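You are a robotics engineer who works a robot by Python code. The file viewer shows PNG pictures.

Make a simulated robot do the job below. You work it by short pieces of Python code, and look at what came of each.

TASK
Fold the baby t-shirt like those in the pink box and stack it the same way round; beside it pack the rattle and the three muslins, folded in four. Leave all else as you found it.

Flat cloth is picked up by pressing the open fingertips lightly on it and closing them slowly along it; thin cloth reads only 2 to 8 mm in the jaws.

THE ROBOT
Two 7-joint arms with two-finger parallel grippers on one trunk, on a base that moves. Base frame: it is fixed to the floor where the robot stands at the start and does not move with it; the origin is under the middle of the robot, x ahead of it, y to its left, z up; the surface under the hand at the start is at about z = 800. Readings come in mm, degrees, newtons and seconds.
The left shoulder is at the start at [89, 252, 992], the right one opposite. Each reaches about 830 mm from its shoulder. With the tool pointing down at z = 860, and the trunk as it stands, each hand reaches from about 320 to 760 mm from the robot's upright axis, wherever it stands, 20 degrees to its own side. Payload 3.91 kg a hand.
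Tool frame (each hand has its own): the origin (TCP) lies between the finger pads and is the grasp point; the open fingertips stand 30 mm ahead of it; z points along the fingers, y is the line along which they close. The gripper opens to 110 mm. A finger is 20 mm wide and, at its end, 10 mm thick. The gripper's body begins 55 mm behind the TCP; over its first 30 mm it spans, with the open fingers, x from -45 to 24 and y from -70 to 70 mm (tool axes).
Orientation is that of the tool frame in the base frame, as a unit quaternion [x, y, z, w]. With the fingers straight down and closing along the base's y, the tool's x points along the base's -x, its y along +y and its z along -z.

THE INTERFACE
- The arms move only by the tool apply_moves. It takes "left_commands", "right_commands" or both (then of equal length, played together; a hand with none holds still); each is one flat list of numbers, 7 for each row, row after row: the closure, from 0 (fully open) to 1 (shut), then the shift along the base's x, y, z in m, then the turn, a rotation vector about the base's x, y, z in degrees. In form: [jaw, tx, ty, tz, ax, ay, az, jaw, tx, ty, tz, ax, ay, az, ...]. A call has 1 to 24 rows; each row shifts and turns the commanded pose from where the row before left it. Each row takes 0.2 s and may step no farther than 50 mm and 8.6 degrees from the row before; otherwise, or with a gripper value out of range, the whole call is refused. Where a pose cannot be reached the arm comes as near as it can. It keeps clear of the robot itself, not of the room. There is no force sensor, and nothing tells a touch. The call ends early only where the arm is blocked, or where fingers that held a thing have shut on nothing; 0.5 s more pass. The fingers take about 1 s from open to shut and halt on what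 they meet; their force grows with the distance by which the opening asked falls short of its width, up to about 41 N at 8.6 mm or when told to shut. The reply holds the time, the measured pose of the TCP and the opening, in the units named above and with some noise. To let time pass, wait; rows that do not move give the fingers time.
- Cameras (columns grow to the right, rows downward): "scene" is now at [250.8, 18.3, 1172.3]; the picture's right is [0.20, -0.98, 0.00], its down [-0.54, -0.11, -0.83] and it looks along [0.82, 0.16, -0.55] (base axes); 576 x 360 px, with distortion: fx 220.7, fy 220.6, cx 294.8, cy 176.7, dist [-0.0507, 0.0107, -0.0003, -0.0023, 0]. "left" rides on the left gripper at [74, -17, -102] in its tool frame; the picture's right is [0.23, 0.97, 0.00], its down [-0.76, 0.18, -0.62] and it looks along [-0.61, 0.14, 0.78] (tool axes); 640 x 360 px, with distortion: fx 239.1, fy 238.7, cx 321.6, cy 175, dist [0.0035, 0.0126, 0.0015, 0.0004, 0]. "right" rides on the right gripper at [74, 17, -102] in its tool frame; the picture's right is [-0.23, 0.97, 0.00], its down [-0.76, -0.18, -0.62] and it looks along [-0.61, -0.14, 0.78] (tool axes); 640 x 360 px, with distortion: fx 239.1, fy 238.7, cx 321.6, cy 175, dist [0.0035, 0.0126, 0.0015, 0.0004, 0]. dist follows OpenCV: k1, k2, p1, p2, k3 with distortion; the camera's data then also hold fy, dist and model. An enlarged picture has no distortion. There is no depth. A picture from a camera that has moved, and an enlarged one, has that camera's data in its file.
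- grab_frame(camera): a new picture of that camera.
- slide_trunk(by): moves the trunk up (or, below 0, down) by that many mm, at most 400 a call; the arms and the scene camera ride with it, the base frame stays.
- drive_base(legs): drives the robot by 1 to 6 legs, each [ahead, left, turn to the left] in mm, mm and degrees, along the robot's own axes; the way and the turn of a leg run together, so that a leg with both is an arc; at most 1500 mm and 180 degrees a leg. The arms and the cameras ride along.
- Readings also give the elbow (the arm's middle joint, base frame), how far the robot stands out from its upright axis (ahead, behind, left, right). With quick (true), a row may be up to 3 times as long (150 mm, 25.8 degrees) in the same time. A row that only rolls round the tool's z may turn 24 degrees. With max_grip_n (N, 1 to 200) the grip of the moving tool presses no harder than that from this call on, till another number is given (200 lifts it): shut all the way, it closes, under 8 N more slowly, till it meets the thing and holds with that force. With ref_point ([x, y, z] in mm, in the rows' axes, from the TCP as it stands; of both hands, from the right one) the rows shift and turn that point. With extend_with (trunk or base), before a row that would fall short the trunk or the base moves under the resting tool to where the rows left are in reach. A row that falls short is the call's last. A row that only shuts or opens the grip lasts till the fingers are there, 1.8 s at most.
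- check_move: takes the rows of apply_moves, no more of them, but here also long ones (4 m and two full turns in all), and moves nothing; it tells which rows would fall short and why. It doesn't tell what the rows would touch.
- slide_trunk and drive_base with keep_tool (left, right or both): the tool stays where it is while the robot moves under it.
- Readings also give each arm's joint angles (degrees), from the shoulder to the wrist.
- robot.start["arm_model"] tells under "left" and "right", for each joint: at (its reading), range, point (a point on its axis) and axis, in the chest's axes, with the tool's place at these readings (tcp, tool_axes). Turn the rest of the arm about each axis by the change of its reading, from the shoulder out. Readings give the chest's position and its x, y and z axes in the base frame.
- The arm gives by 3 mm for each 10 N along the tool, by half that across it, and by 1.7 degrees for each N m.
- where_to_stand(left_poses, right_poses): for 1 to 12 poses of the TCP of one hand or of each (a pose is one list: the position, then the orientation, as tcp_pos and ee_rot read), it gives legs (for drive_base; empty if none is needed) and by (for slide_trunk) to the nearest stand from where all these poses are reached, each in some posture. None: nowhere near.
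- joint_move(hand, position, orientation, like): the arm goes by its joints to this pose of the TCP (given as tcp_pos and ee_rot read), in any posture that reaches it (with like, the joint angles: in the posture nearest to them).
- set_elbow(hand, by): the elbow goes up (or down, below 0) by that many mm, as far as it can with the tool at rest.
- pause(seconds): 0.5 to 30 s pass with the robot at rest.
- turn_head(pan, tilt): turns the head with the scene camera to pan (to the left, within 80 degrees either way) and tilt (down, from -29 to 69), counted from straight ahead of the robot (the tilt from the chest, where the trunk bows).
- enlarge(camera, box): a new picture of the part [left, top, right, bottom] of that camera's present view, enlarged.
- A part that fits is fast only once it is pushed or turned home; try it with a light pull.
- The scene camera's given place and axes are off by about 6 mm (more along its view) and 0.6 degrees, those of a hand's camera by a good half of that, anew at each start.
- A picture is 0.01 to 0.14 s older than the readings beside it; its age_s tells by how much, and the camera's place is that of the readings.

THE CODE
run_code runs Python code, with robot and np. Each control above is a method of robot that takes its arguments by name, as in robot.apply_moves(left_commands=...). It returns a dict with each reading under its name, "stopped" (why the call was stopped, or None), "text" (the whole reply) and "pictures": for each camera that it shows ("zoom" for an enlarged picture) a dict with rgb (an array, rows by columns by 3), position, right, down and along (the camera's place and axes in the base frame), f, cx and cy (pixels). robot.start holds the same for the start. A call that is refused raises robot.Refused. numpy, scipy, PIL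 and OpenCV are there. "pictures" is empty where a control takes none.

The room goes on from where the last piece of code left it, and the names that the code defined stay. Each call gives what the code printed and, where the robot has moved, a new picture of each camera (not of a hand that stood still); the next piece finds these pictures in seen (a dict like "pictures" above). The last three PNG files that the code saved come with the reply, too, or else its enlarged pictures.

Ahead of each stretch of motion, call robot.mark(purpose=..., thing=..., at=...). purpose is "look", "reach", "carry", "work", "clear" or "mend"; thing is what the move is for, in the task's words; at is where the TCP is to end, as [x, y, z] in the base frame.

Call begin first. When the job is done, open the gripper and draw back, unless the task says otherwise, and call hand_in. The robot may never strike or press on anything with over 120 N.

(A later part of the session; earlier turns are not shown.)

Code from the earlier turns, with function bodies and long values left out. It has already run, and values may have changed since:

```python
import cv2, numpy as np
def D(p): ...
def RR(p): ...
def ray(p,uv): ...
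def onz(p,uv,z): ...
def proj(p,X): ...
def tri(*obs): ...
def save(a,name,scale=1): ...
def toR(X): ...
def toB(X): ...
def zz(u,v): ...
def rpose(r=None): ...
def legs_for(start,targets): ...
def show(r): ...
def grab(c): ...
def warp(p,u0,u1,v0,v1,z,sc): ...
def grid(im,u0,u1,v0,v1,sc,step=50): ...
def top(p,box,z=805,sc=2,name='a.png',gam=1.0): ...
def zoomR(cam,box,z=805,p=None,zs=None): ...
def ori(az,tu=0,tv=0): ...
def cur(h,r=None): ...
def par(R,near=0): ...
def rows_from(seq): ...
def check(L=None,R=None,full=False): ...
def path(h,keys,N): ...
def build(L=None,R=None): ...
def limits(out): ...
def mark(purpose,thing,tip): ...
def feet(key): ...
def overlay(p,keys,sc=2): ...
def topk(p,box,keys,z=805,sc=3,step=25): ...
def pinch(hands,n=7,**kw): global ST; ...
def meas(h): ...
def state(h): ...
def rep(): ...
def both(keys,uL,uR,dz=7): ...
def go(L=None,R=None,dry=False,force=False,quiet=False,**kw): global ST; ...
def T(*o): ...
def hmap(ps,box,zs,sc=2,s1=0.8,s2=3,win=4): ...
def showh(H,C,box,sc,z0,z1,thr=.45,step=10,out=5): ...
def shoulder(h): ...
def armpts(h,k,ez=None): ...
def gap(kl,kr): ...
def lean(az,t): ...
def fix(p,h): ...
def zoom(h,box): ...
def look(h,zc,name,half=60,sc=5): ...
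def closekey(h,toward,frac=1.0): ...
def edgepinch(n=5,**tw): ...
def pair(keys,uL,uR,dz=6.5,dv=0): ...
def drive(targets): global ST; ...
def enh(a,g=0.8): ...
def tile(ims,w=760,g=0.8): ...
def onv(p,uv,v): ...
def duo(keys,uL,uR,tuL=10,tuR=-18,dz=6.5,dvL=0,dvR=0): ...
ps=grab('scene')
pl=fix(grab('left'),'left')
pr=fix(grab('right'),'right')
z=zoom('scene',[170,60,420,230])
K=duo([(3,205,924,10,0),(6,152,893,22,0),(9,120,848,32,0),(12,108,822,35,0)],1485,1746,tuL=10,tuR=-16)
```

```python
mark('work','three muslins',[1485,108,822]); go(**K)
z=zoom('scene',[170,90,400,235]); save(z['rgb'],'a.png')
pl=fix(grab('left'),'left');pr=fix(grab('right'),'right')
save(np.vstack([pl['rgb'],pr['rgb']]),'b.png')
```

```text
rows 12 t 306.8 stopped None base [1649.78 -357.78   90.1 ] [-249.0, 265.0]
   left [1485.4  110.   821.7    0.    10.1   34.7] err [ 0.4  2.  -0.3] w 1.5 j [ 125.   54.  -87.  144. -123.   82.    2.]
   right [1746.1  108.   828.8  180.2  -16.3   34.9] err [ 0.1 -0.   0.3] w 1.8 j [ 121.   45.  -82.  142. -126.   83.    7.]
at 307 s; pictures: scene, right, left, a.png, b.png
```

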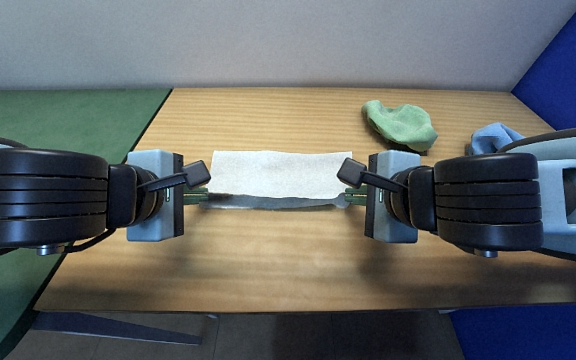

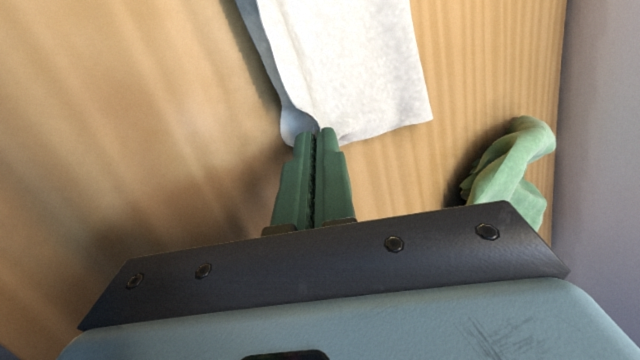

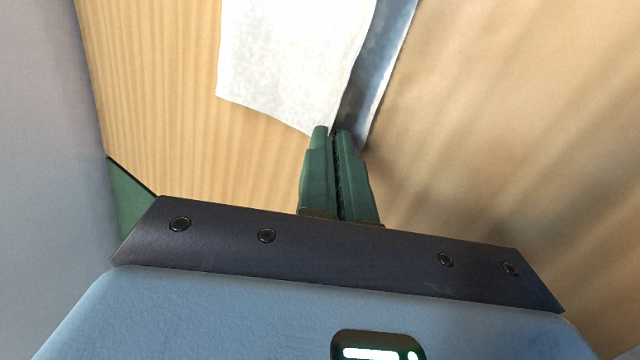

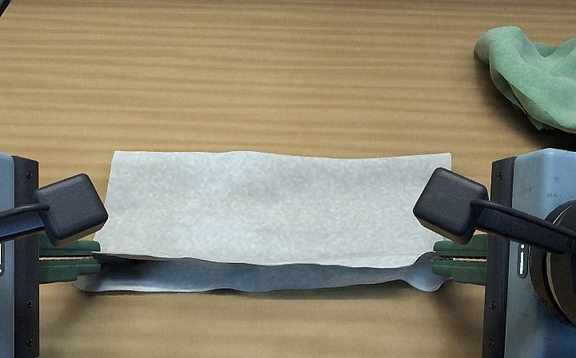

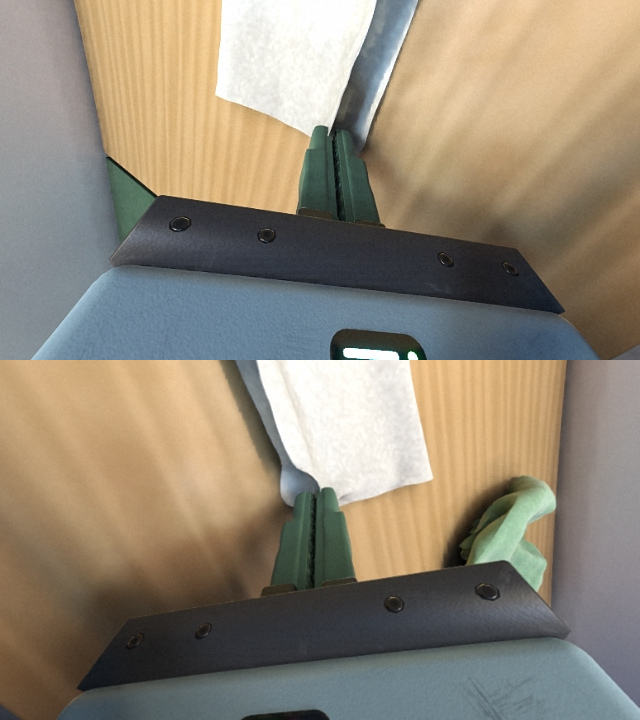

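```python
zl=zoom('left',[200,0,470,200]); zr=zoom('right',[200,0,470,200])
a=top(z,(1440,1800,50,280),z=803,sc=2,name=None)
b=top(zl,(1440,1620,50,280),z=803,sc=2,name=None)
c=top(zr,(1620,1800,50,280),z=809,sc=2,name=None)
save(np.vstack([a,np.hstack([b,c])]),'a.png')
save(np.vstack([zl['rgb'],zr['rgb']]),'b.png')
```

```text
at 307 s; pictures: a.png, b.png
```

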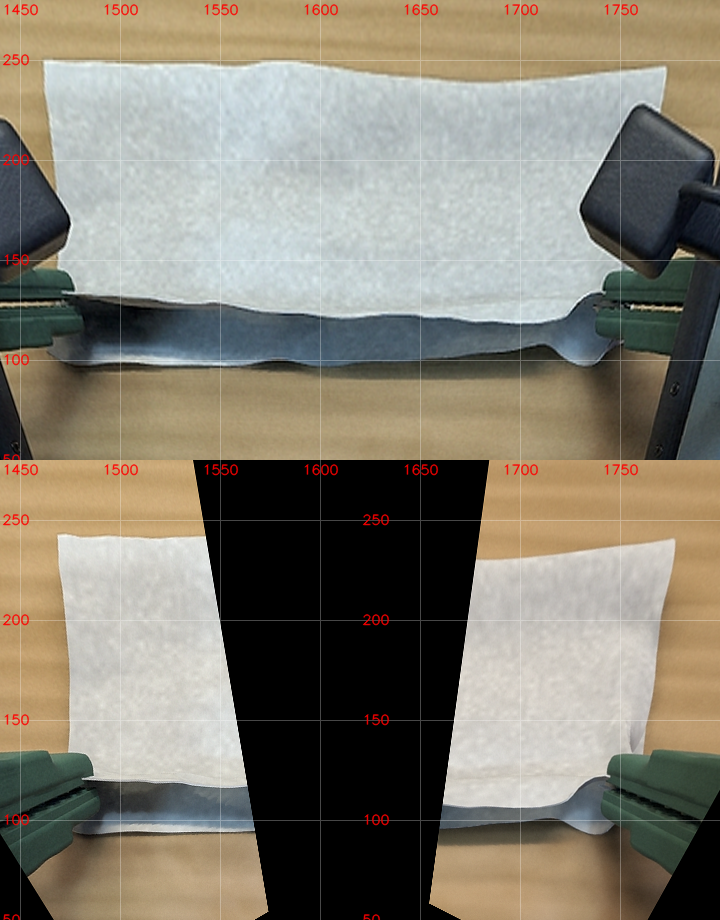

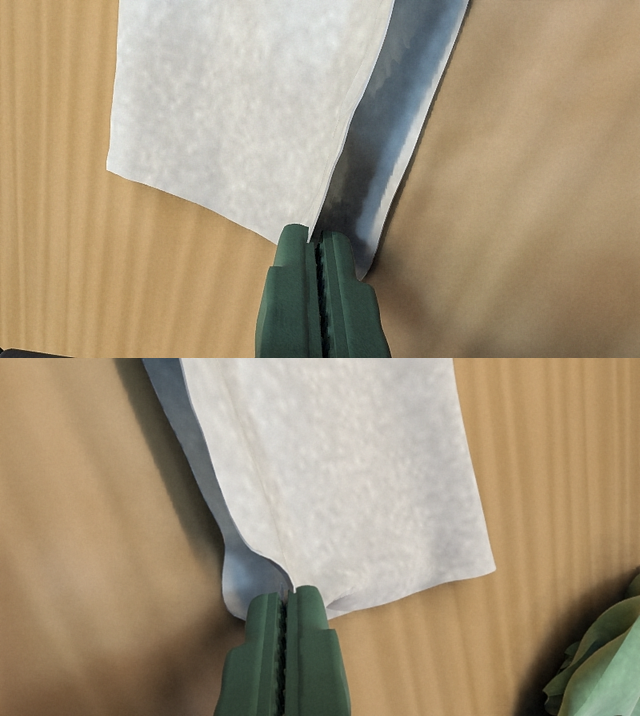

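```python
kl=[1483,99,812,0,10,30,0];kr=[1748,99,819,180,-16,30,0]
def openkey(k,w,toward):
    k=np.array(k,float); y=ori(*k[3:6]).apply([0,1,0]); y*=np.sign(y[:2]@np.array(toward,float))
    k[:3]-=y*(w-2)/2*0.7; k[6]=w; return list(k)
kl2=openkey(kl,16,(0,-1));kr2=openkey(kr,16,(0,-1))
print(kl2,kr2)
kl3=[1458,92,828,0,10,24,16];kr3=[1778,92,836,180,-14,24,16]
kl4=[1455,100,880,10,6,12,30];kr4=[1780,100,886,190,-8,12,30]
go(L=[(2,kl),(4,kl2),(6,kl3),(8,kl4)],R=[(2,kr),(4,kr2),(6,kr3),(8,kr4)],dry=True)
for (L_,R_) in [([1620,220,805,90,0,-8,36],[1620,115,811,270,0,8,36]),([1620,115,805,-90,0,8,36],[1620,220,811,90,0,-8,36])]:
    print(gap(L_,R_))
    mid=lambda a,b:list((np.array(a)+np.array(b))/2+[0,0,60,0,0,0,0])
    check([kl4,mid(kl4,L_),L_],[kr4,mid(kr4,R_),R_])
```

```text
[np.float64(1482.781732295646), np.float64(103.24519688693796), np.float64(814.4373474517123), np.float64(0.0), np.float64(10.0), np.float64(30.0), np.float64(16.0)] [np.float64(1748.3478405098188), np.float64(103.24779904408973), np.float64(821.4176869650058), np.float64(180.0), np.float64(-16.0), np.float64(30.0), np.float64(16.0)]
NOT MOVED 8 {'left': (28.1, 8.2), 'right': (27.6, 8.3)} every row is in reach
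(15, 'fore', 'fore')
every row is in reach
(15, 'fore', 'fore')
every row is in reach
at 307 s; pictures: scene
```

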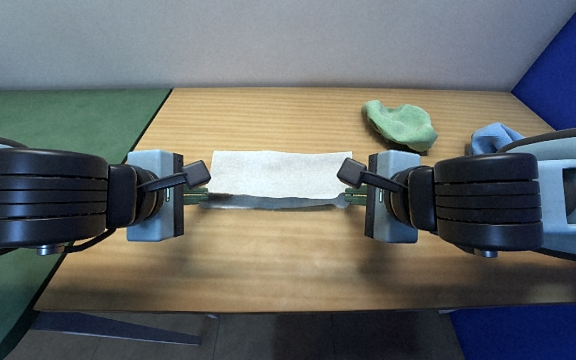

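```python
mark('work','three muslins',kl); go(L=[(2,kl)],R=[(2,kr)],quiet=True)
mark('clear','three muslins',kl4)
go(L=[(2,kl2),(4,kl3),(6,kl4)],R=[(2,kr2),(4,kr3),(6,kr4)])
z=zoom('scene',[170,90,400,235]); save(z['rgb'],'a.png')
pl=fix(grab('left'),'left');pr=fix(grab('right'),'right')
a=top(z,(1440,1800,50,280),z=803,sc=2,name=None)
b=top(pl,(1440,1620,50,280),z=803,sc=2,name=None)
c=top(pr,(1620,1800,50,280),z=809,sc=2,name=None)
save(np.vstack([a,np.hstack([b,c])]),'b.png')
```

```text
rows 6 t 309.5 stopped None base [1649.78 -357.78   90.1 ] [-249.0, 265.0]
   left [1454.9   99.7  880.4   10.1    6.1   12.2] err [-0.1 -0.3  0.4] w 30.1 j [136.  53. -80. 128. -85.  91.  -4.]
   right [1779.9   99.2  886.2  190.3   -7.9   12.1] err [-0.1 -0.8  0.2] w 29.7 j [133.  44. -77. 125. -86.  92. -18.]
at 309 s; pictures: scene, right, left, a.png, b.png
```

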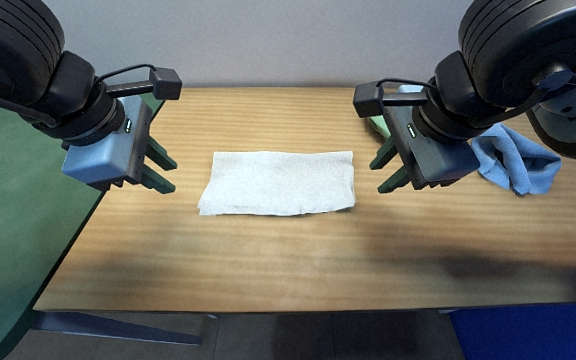

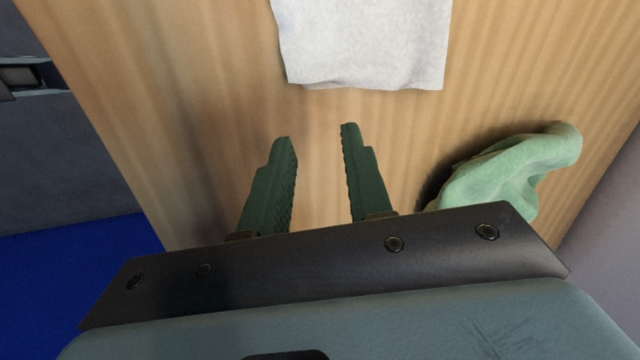

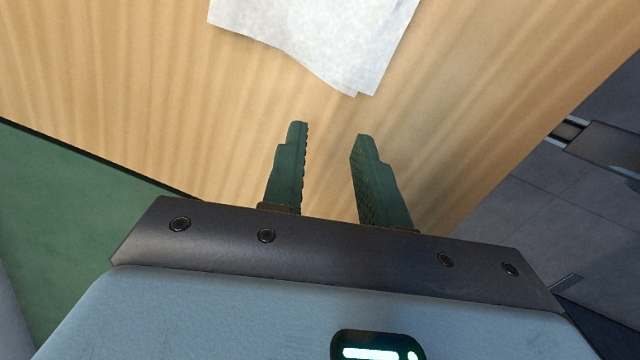

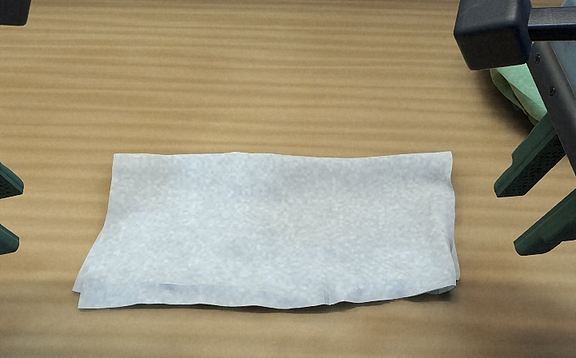

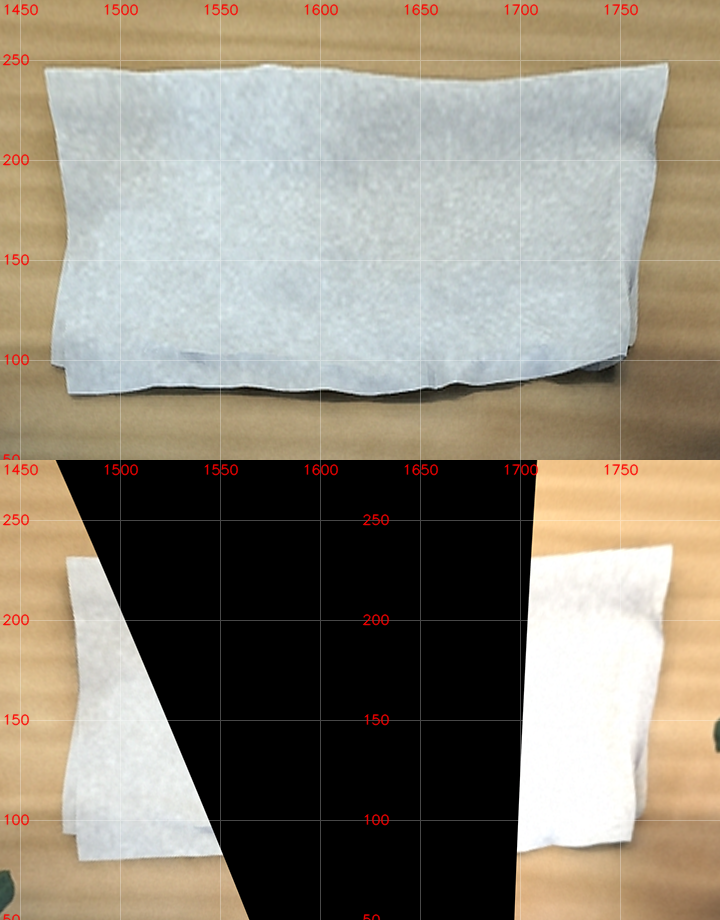

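```python
zr=zoom('right',[250,0,460,120]); zs=zoom('scene',[300,170,380,225])
save(zr['rgb'],'a.png'); save(enh(zs['rgb']),'b.png')
```

```text
at 309 s; pictures: a.png, b.png
```

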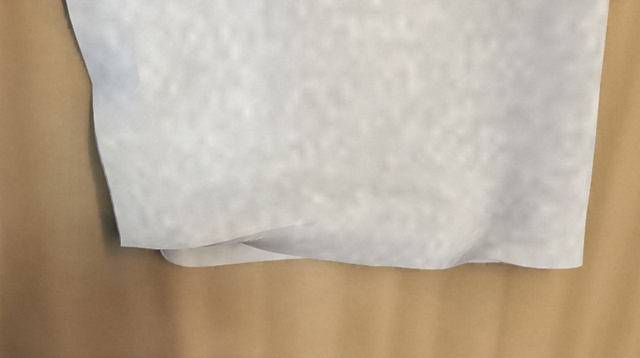

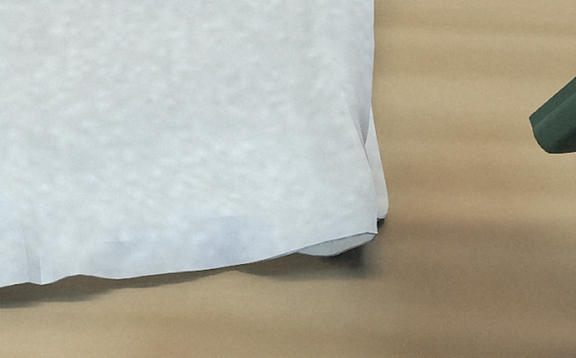

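```python
def mingap(L,R):
    N0=max(L[-1][0],R[-1][0]); N=int(N0)
    a=path('left',L,N);b=path('right',R,N)
    return min((gap(x,y)+(i,) for i,(x,y) in enumerate(zip(a,b))))
uM=1621
L=[(7,[1560,105,880,-50,0,12,36]),(13,[uM,115,825,-90,0,12,36])]
R=[(7,[1690,190,886,130,0,-6,36]),(13,[uM,215,831,90,0,-12,36])]
print(mingap(L,R)); go(L=L,R=R,dry=True)
```

```text
(2, 'body', 'body', 9)
NOT MOVED 16 {'left': (14.5, 8.1), 'right': (18.7, 8.5)} every row is in reach
at 309 s; pictures: scene
```

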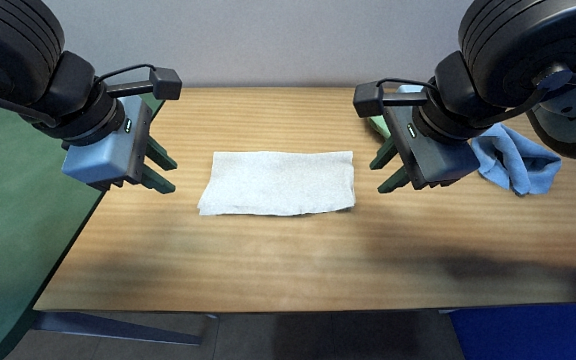

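```python
L=[(9,[1535,100,872,-65,0,12,36]),(15,[uM,115,825,-90,0,12,36])]
R=[(9,[1710,210,878,115,0,-9,36]),(15,[uM,215,831,90,0,-12,36])]
print(mingap(L,R)); go(L=L,R=R,dry=True)
if mingap(L,R)[0]>25:
    mark('reach','three muslins',[uM,115,804]); go(L=L,R=R)
    zl=look('left',804,'a.png'); zr=look('right',810,'b.png')
```

```text
(28, 'fore', 'fore', 15)
NOT MOVED 19 {'left': (16.3, 7.8), 'right': (16.6, 8.2)} every row is in reach
rows 19 t 313.8 stopped None base [1649.78 -357.78   90.1 ] [-249.0, 265.0]
   left [1620.8  115.1  825.   -89.9    0.2   12. ] err [-0.2  0.1 -0. ] w 36.3 j [132.  19. -87. 112. -95.  93. -87.]
   right [1621.1  214.6  830.9   90.1    0.1  -11.8] err [ 0.1 -0.4 -0.1] w 35.9 j [132.  -1. -89.  55. -76. 100.  57.]
Traceback (most recent call last):
  File "code107", line 6, in <module>
    zl=look('left',804,'a.png'); zr=look('right',810,'b.png')
  File "code43", line 10, in look
    a=overlay(z,[k2,meas(h)],sc=1.25)
  File "code16", line 8, in overlay
    for f in feet(k): cv2.polylines(im,[((proj(p,toB(f))+.5)*sc).astype(np.int32)],True,col,1,cv2.LINE_AA)
                                          ~~~~^^^^^^^^^^
  File "code2", line 16, in proj
    uv,_=cv2.projectPoints(c.reshape(-1,1,3),np.zeros(3),np.zeros(3),K(p),D(p))
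                                                                     ~^^^
TypeError: 'dict' object is not callable
at 314 s; pictures: scene, right, left, 445_zoom.png
```

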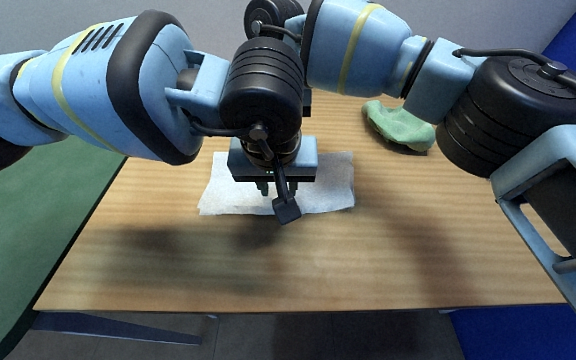

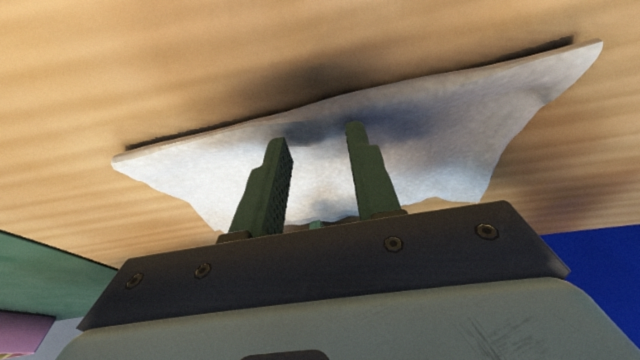

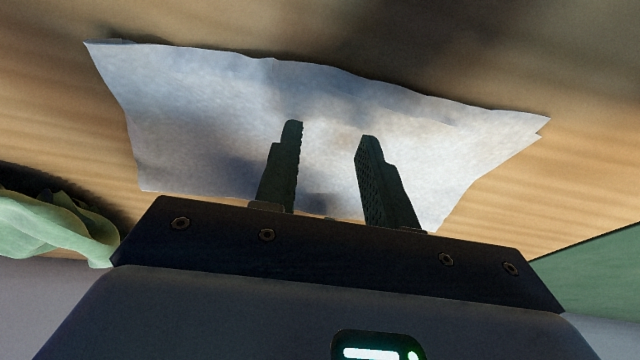

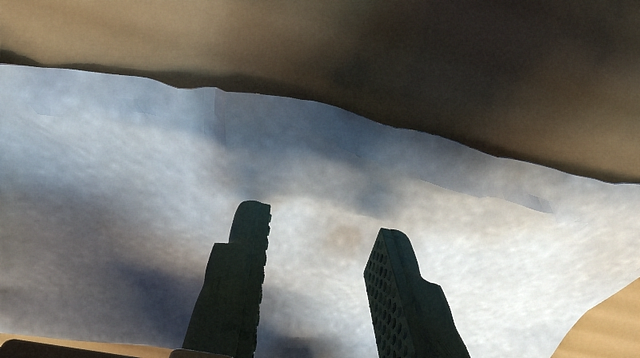

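```python
def K(p): return np.array([[p['f'],0,p['cx']],[0,p.get('fy',p['f']),p['cy']],[0,0,1.]])
pl=fix(seen['left'],'left');pr=fix(seen['right'],'right')
a=topk(pl,(1440,1800,50,280),[state('left'),state('right')],z=806,sc=2.5)
b=topk(pr,(1440,1800,50,280),[state('left'),state('right')],z=812,sc=2.5)
save(np.vstack([a,b]),'a.png')
```

```text
at 314 s; pictures: a.png
```

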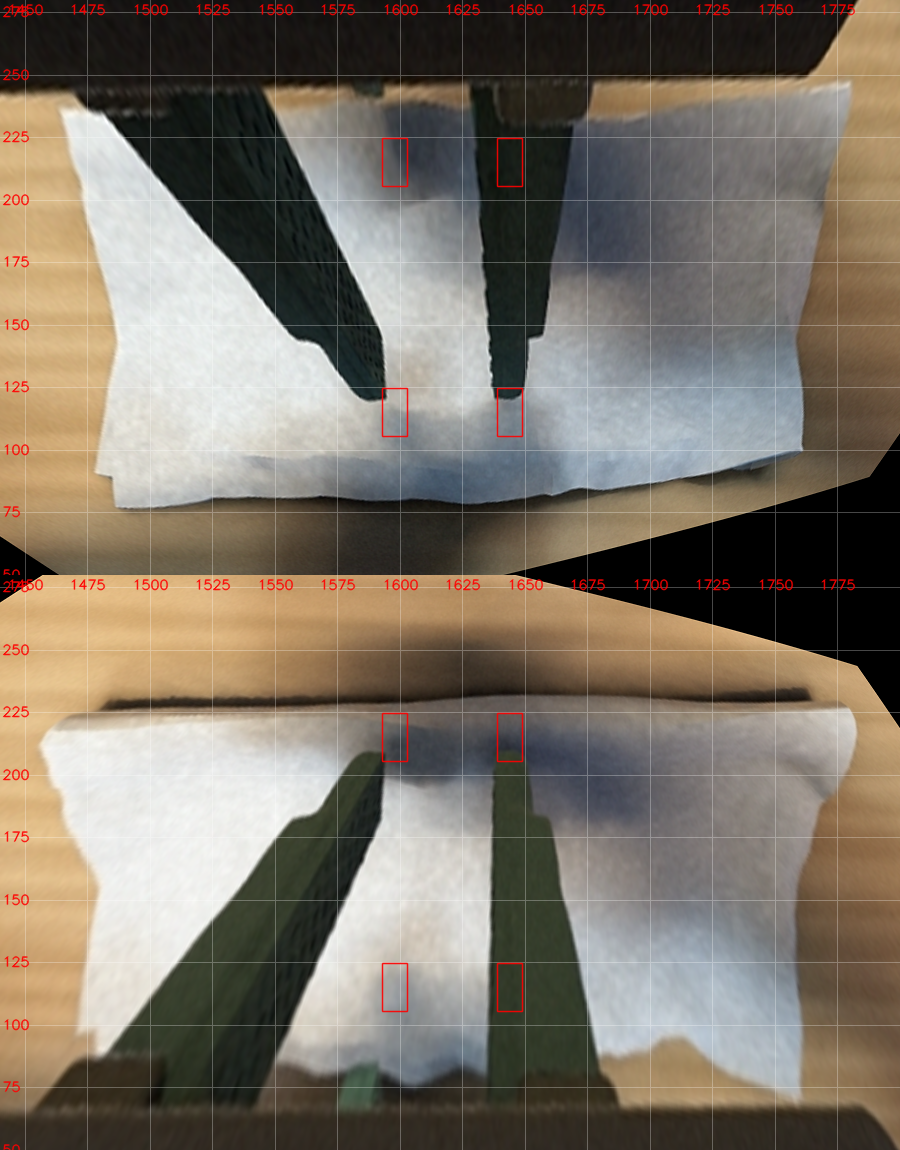

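```python
mark('reach','three muslins',[1620,113,803])
go(L=[(3,[1620,113,803,-90,0,12,36])],R=[(3,[1620,212,809,90,0,-12,36])])
```

```text
rows 3 t 315.3 stopped None base [1649.78 -357.78   90.1 ] [-249.0, 265.0]
   left [1620.   113.4  803.   -89.9    0.2   12. ] err [ 0.   0.4 -0. ] w 35.2 j [130.  19. -89. 113. -98.  91. -86.]
   right [1620.4  212.5  809.5   90.1    0.1  -11.8] err [0.4 0.5 0.5] w 35.9 j [130.  -1. -90.  56. -77.  98.  58.]
at 315 s; pictures: scene, right, left
```

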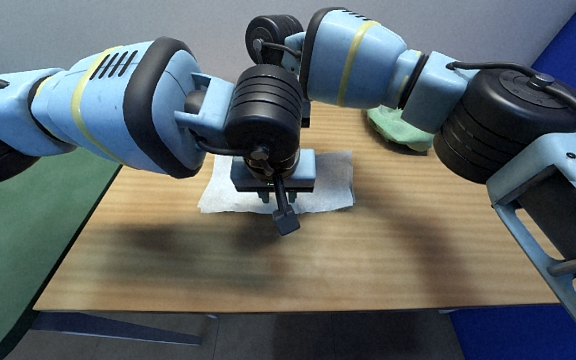

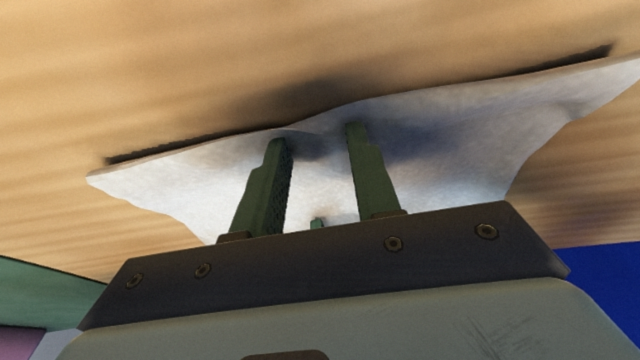

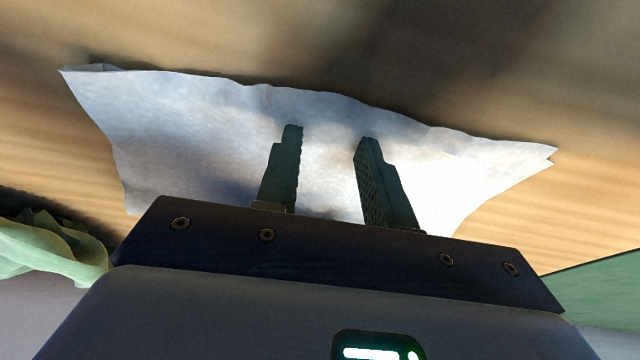

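```python
go(L=[(1,[1620,113,799.5,-90,0,12,36])],R=[(1,[1620,212,805.5,90,0,-12,36])])
```

```text
rows 1 t 315.8 stopped None base [1649.78 -357.78   90.1 ] [-249.0, 265.0]
   left [1620.2  113.5  802.2  -89.8    0.2   12.2] err [0.2 0.5 2.7] w 35.2 j [130.  19. -89. 113. -98.  91. -86.]
   right [1620.   212.   807.    90.1    0.1  -11.8] err [-0.  -0.   1.5] w 35.9 j [130.  -1. -90.  56. -77.  98.  58.]
at 316 s; pictures: scene
```

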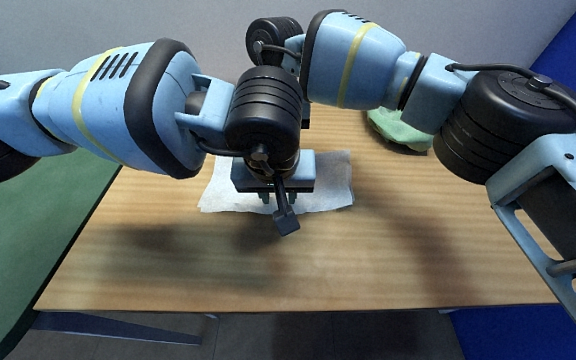

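```python
pinch(['left','right'],7)
zl=zoom('left',[180,30,480,200]); zr=zoom('right',[180,50,480,220])
save(np.vstack([enh(zl['rgb']),enh(zr['rgb'])]),'a.png')
```

```text
t 318.8 stopped None base [1649.78 -357.78   90.1 ] [-249.0, 265.0]
   left [1620.9  113.4  802.1  -89.8   -0.1   12.3] err [0.9 0.4 2.6] w 1.8 j [130.  19. -89. 113. -98.  92. -86.]
   right [1619.6  211.4  807.3   90.1    0.2  -11.9] err [-0.4 -0.6  1.8] w 0.0 j [130.  -1. -90.  56. -77.  98.  58.]
at 319 s; pictures: scene, right, left, a.png
```

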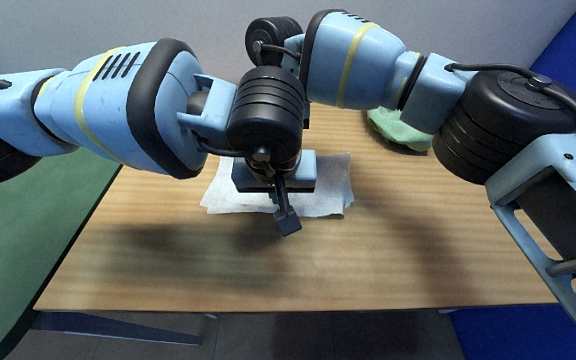

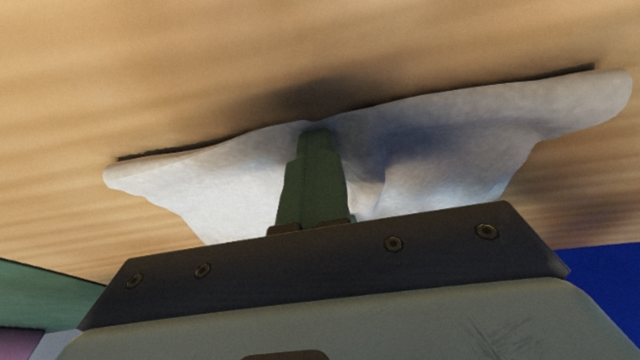

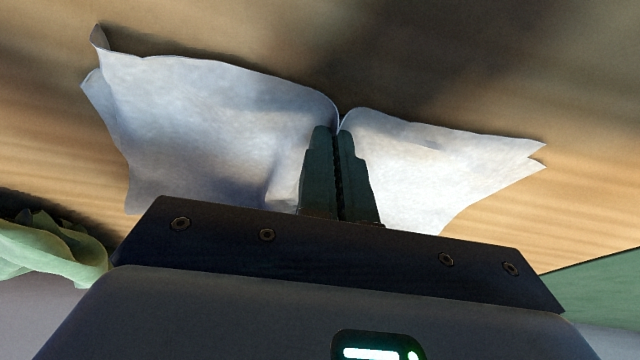

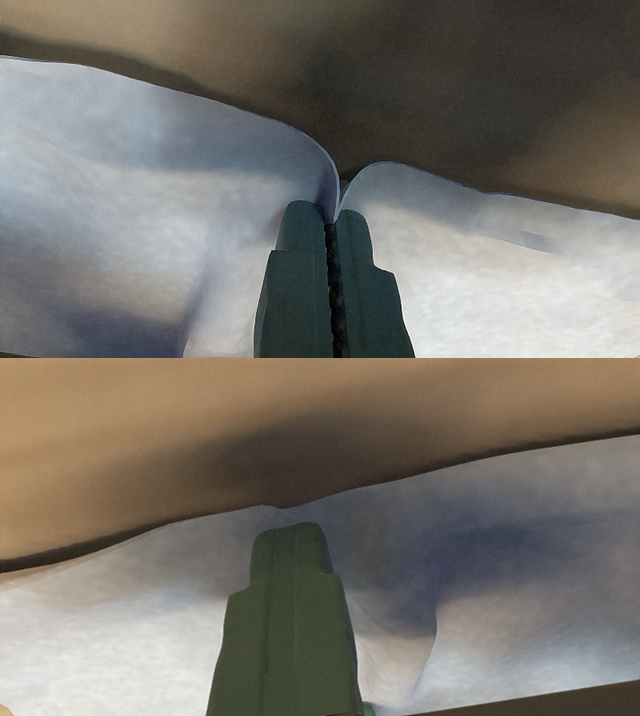

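```python
pl2=fix(seen['left'],'left');pr2=fix(seen['right'],'right'); ps2=zoom('scene',[170,130,400,260])
a=topk(pl2,(1440,1800,50,280),[state('left'),state('right')],z=805,sc=2.5)
b=topk(pr2,(1440,1800,50,280),[state('left'),state('right')],z=810,sc=2.5)
save(np.vstack([a,b]),'a.png'); save(ps2['rgb'],'b.png')
save(enh(zoom('left',[280,85,390,150])['rgb']),'c.png')
```

```text
at 319 s; pictures: a.png, b.png, c.png
```

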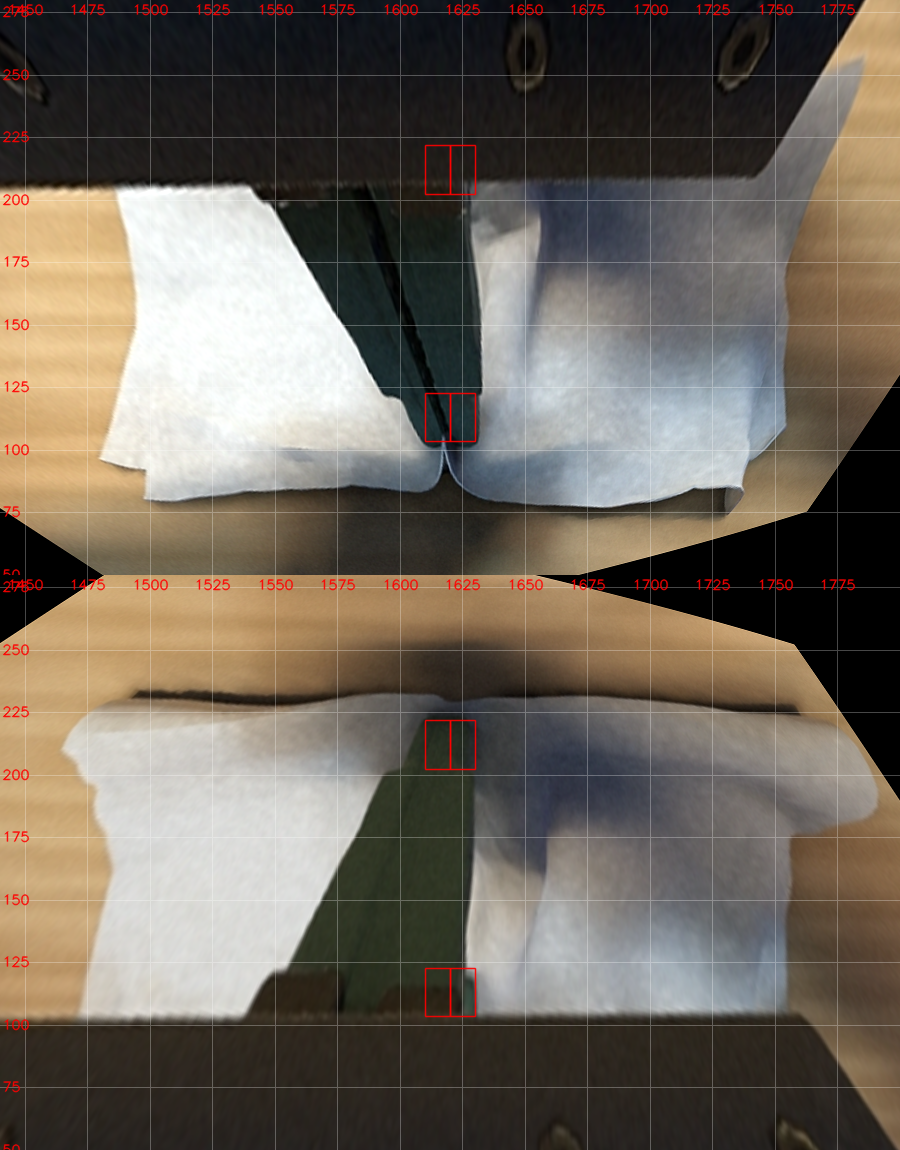

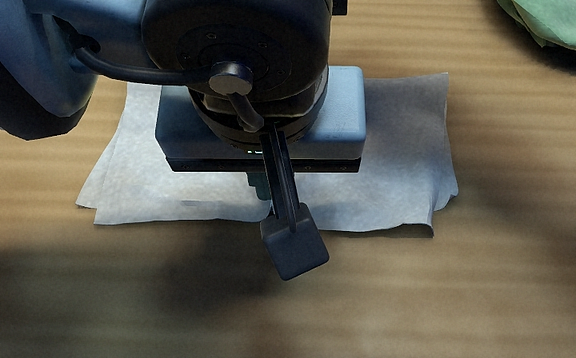

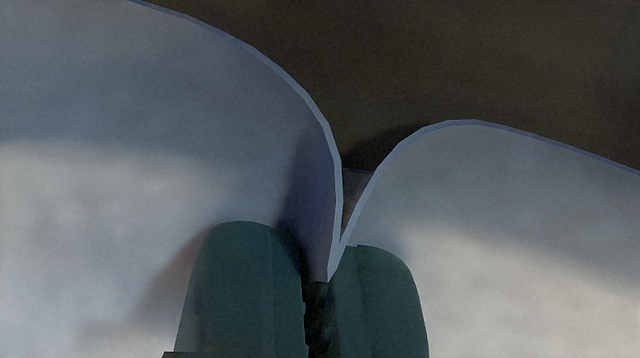

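```python
for a_,b_ in ((0,-22),(0,-25),(22,0),(25,0)):
    print(a_,b_,gap([1620,120,800,-90,0,a_,36],[1620,207,812,90,0,b_,36]))
L=[(5,[1620,113,800,-90,0,12,34]),(7,[1620,115,810,-90,0,9,36]),(10,[1620,120,812,-90,0,0,36])]
R=[(2,[1620,213,818,90,0,-14,0]),(7,[1620,214,826,90,0,-25,36]),(10,[1620,214,826,90,0,-25,36])]
print(mingap(L,R)); go(L=L,R=R,dry=True)
```

```text
0 -22 (-6, 'fore', 'fore')
0 -25 (-11, 'fore', 'fore')
22 0 (29, 'body', 'body')
25 0 (34, 'body', 'body')
(-20, 'fore', 'fore', 10)
NOT MOVED 10 {'left': (5.9, 3.6), 'right': (6.5, 2.9)} every row is in reach
at 319 s; pictures: scene
```

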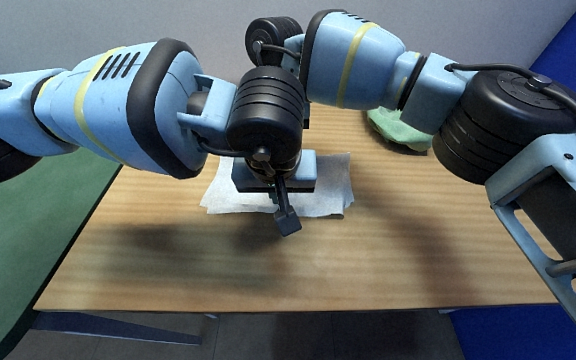

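```python
L=[(5,[1620,113,800,-90,0,12,34]),(7,[1620,115,810,-90,0,9,36]),(10,[1620,120,812,-90,0,0,36])]
R=[(2,[1622,213,822,90,0,-11,0]),(7,[1690,210,845,90,0,-4,36]),(10,[1700,210,845,90,0,0,36])]
g=mingap(L,R);print(g)
if g[0]>20:
    mark('mend','three muslins',[1620,120,812]); go(L=L,R=R)
    pl2=fix(seen['left'],'left')
    save(topk(pl2,(1440,1800,50,280),[state('left')],z=803,sc=2.5),'a.png')
```

```text
(1, 'body', 'body', 10)
at 319 s; pictures: none, as the robot has not moved
```

```python
R=[(2,[1622,214,822,90,0,-11,0]),(7,[1705,235,845,90,0,-6,36]),(10,[1725,240,845,90,0,-4,36])]
g=mingap(L,R);print(g)
if g[0]>20:
    mark('mend','three muslins',[1620,120,812]); go(L=L,R=R)
    pl2=fix(seen['left'],'left')
    save(topk(pl2,(1440,1800,50,280),[state('left')],z=803,sc=2.5),'a.png')
```

```text
(30, 'fore', 'fore', 0)
rows 10 t 321.3 stopped None base [1649.78 -357.78   90.1 ] [-249.0, 265.0]
   left [1619.9  120.4  812.6  -90.     0.2    0. ] err [-0.1  0.4  0.6] w 37.2 j [130.  18. -87. 102. -86.  94. -96.]
   right [1725.   239.7  845.9   90.    -0.1   -4.2] err [-0.  -0.3  0.9] w 36.1 j [134.  16. -90.  72. -80.  97.  56.]
at 321 s; pictures: scene, right, left, a.png
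```

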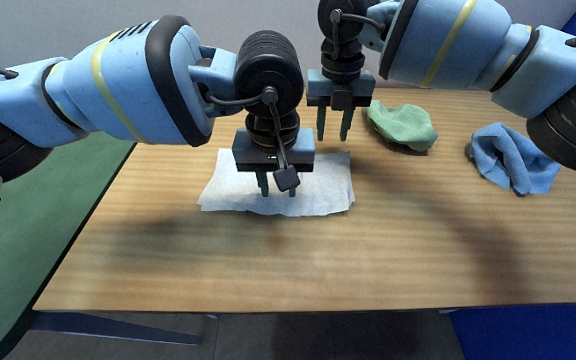

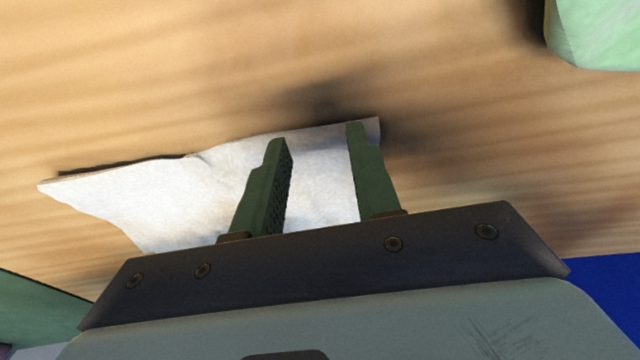

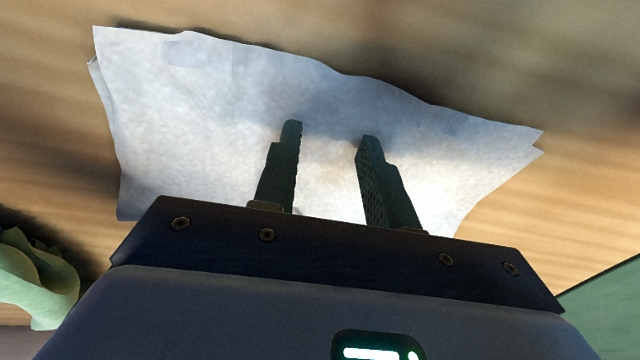

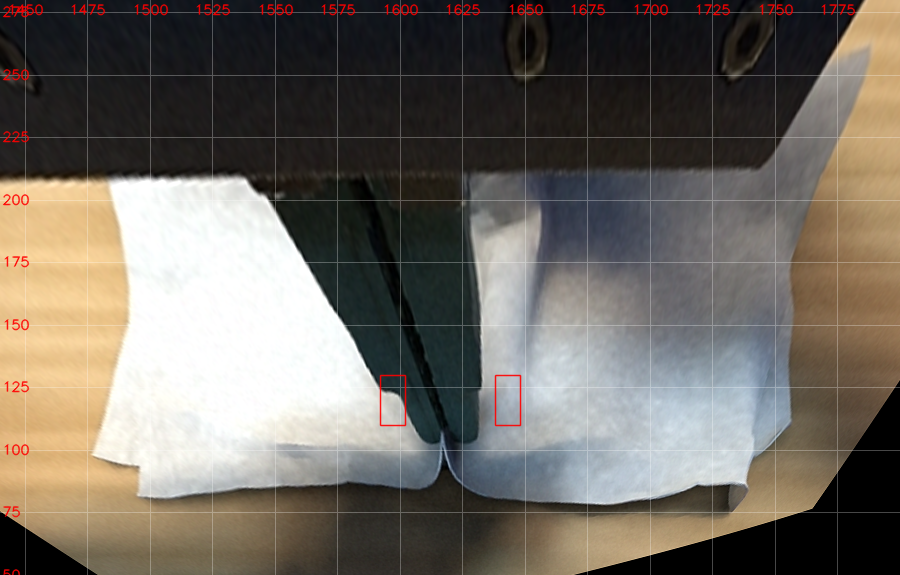

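```python
pl2=fix(seen['left'],'left');pr2=fix(seen['right'],'right')
save(np.vstack([topk(pl2,(1440,1800,50,280),[state('left')],z=803,sc=2.5),topk(pr2,(1440,1800,50,280),[state('left')],z=809,sc=2.5)]),'a.png')
```

```text
at 321 s; pictures: a.png
```

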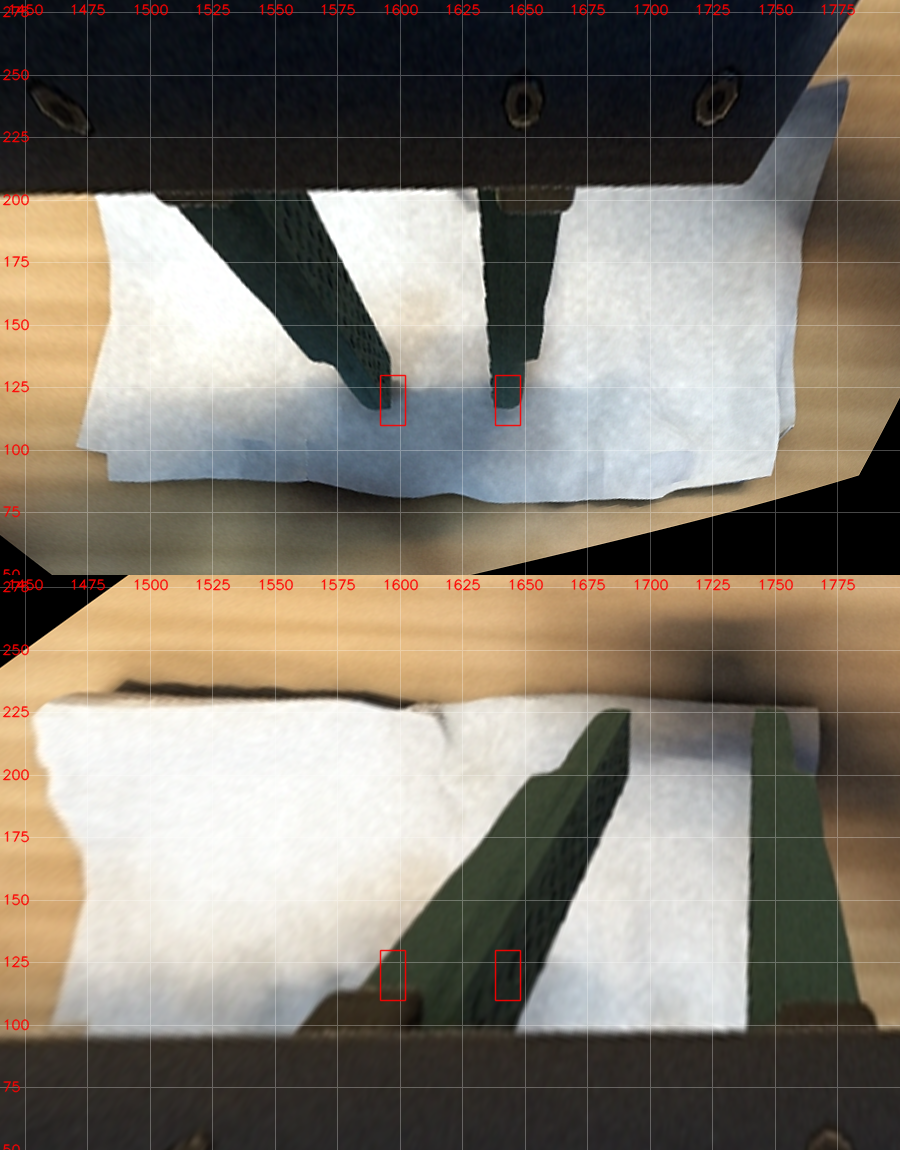

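```python
mark('reach','three muslins',[1616,120,797])
go(L=[(3,[1616,120,797,-90,0,0,36])])
e=(meas('left')-state('left'))[2]
if e>2.2:
    pinch(['left'],8)
    save(enh(zoom('left',[250,60,420,160])['rgb']),'a.png')
```

```text
rows 3 t 322.6 stopped None base [1649.78 -357.78   90.1 ] [-249.0, 265.0]
   left [1616.2  120.4  799.8  -89.9    0.1    0.2] err [0.2 0.4 2.8] w 36.1 j [128.  19. -87. 103. -88.  92. -96.]
   right [1725.   239.5  845.6   90.    -0.1   -3.8] err [-0.  -0.5  0.6] w 36.1 j [134.  16. -90.  72. -80.  97.  56.]
t 324.7 stopped None base [1649.78 -357.78   90.1 ] [-249.0, 265.0]
   left [1616.6  120.5  799.8  -89.9   -0.     0.3] err [0.6 0.5 2.8] w 1.8 j [128.  19. -88. 103. -88.  93. -96.]
   right [1725.   239.5  845.6   90.    -0.1   -3.8] err [ 0.  -0.5  0.6] w 36.1 j [134.  16. -90.  72. -80.  97.  56.]
at 325 s; pictures: scene, left, a.png
```

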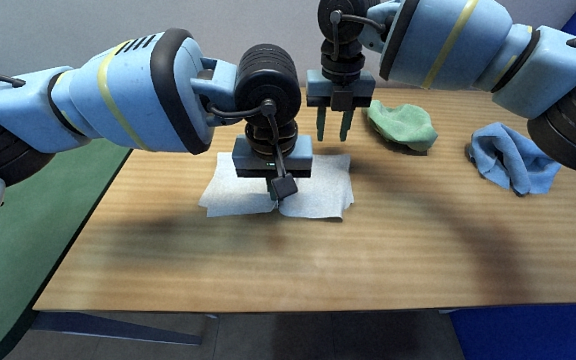

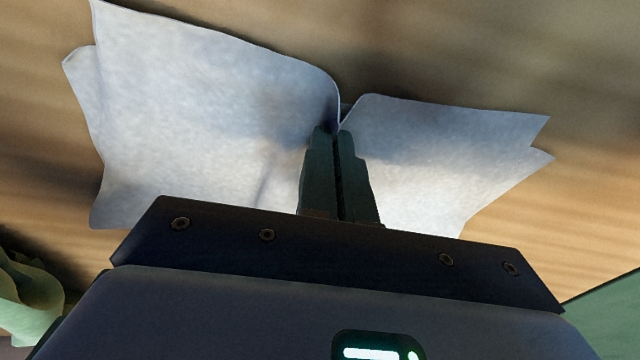

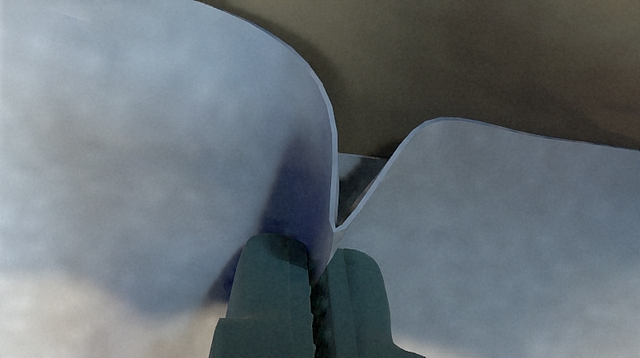

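```python
zz=zoom('left',[250,60,420,160])
print(toR(onz(zz,(360,156),801)))
mark('mend','three muslins',[1616,146,806])
go(L=[(1,[1616,122,806,-90,0,0,0]),(4,[1616,147,806,-90,0,0,0])])
pl2=fix(grab('left'),'left')
save(topk(pl2,(1440,1800,50,280),[state('left')],z=801,sc=2.5),'a.png')
```

```text
[1612.3    94.96  801.  ]
rows 4 t 325.9 stopped None base [1649.78 -357.78   90.1 ] [-249.0, 265.0]
   left [1616.1  147.1  806.6  -90.    -0.4    0.3] err [0.1 0.1 0.6] w 1.8 j [ 129.   18.  -87.   97.  -87.   94. -100.]
   right [1724.9  239.9  845.5   90.    -0.1   -3.8] err [-0.1 -0.1  0.5] w 36.1 j [134.  16. -90.  72. -80.  97.  56.]
at 326 s; pictures: scene, left, a.png
```

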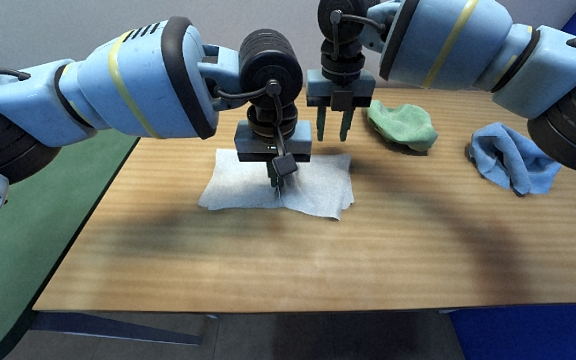

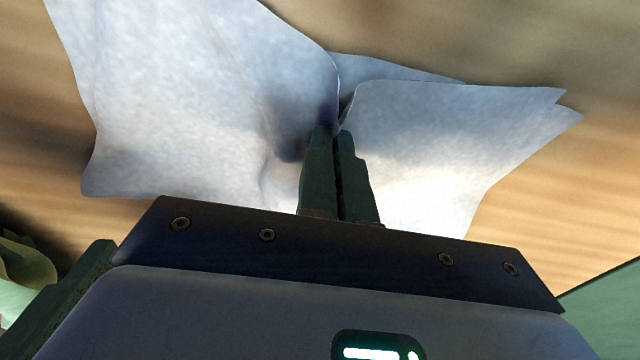

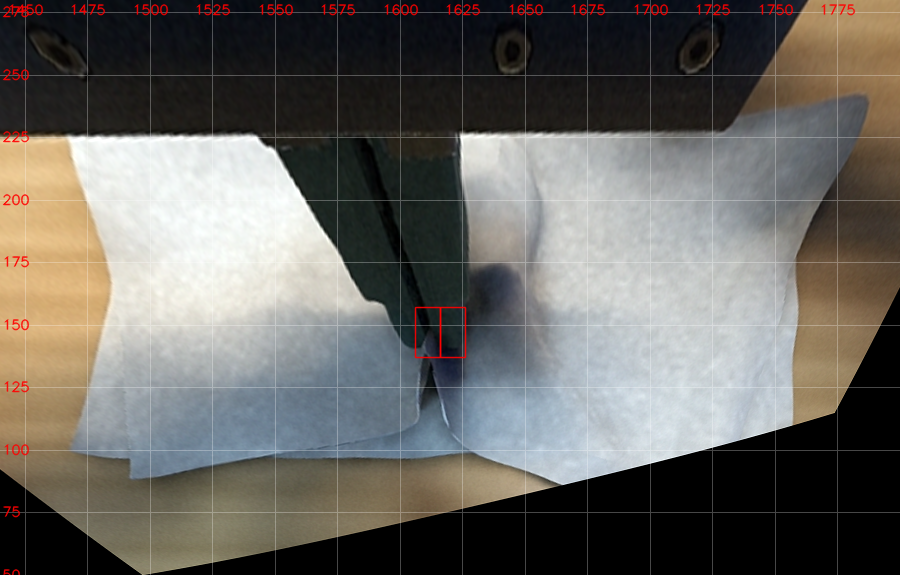

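```python
save(zoom('scene',[180,130,380,240])['rgb'],'a.png')
save(zoom('right',[20,80,400,290])['rgb'],'b.png')
```

```text
at 326 s; pictures: a.png, b.png
```

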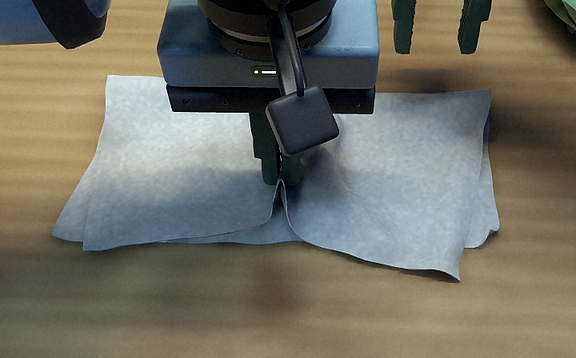

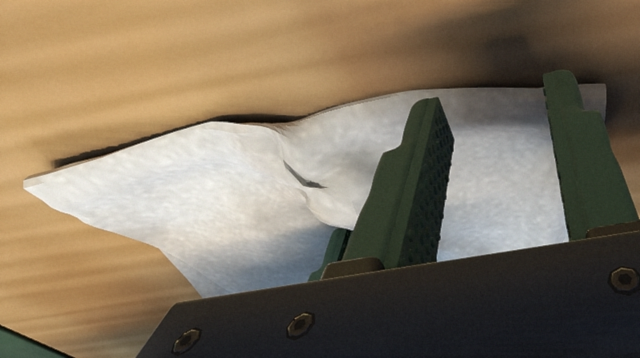

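```python
mark('mend','three muslins',[1616,108,814])
go(L=[(2,[1616,148,798.5,-90,0,0,0])],quiet=True)
go(L=[(6,[1616,148,798.5,-90,0,0,38]),(8,[1616,145,816,-90,0,0,38]),(11,[1616,112,818,-90,0,4,36])])
pl2=fix(grab('left'),'left')
save(topk(pl2,(1440,1800,50,280),[state('left')],z=802,sc=2.5),'a.png')
save(zoom('scene',[180,130,380,240])['rgb'],'b.png')
```

```text
rows 11 t 330.1 stopped None base [1649.78 -357.78   90.1 ] [-249.0, 265.0]
   left [1616.   112.1  818.   -90.    -0.1    4.2] err [-0.   0.1 -0. ] w 36.1 j [131.  19. -87. 108. -89.  93. -92.]
   right [1725.   240.   845.1   90.    -0.1   -3.8] err [-0.   0.   0.1] w 36.1 j [134.  16. -90.  72. -80.  97.  56.]
at 330 s; pictures: scene, left, a.png, b.png
```

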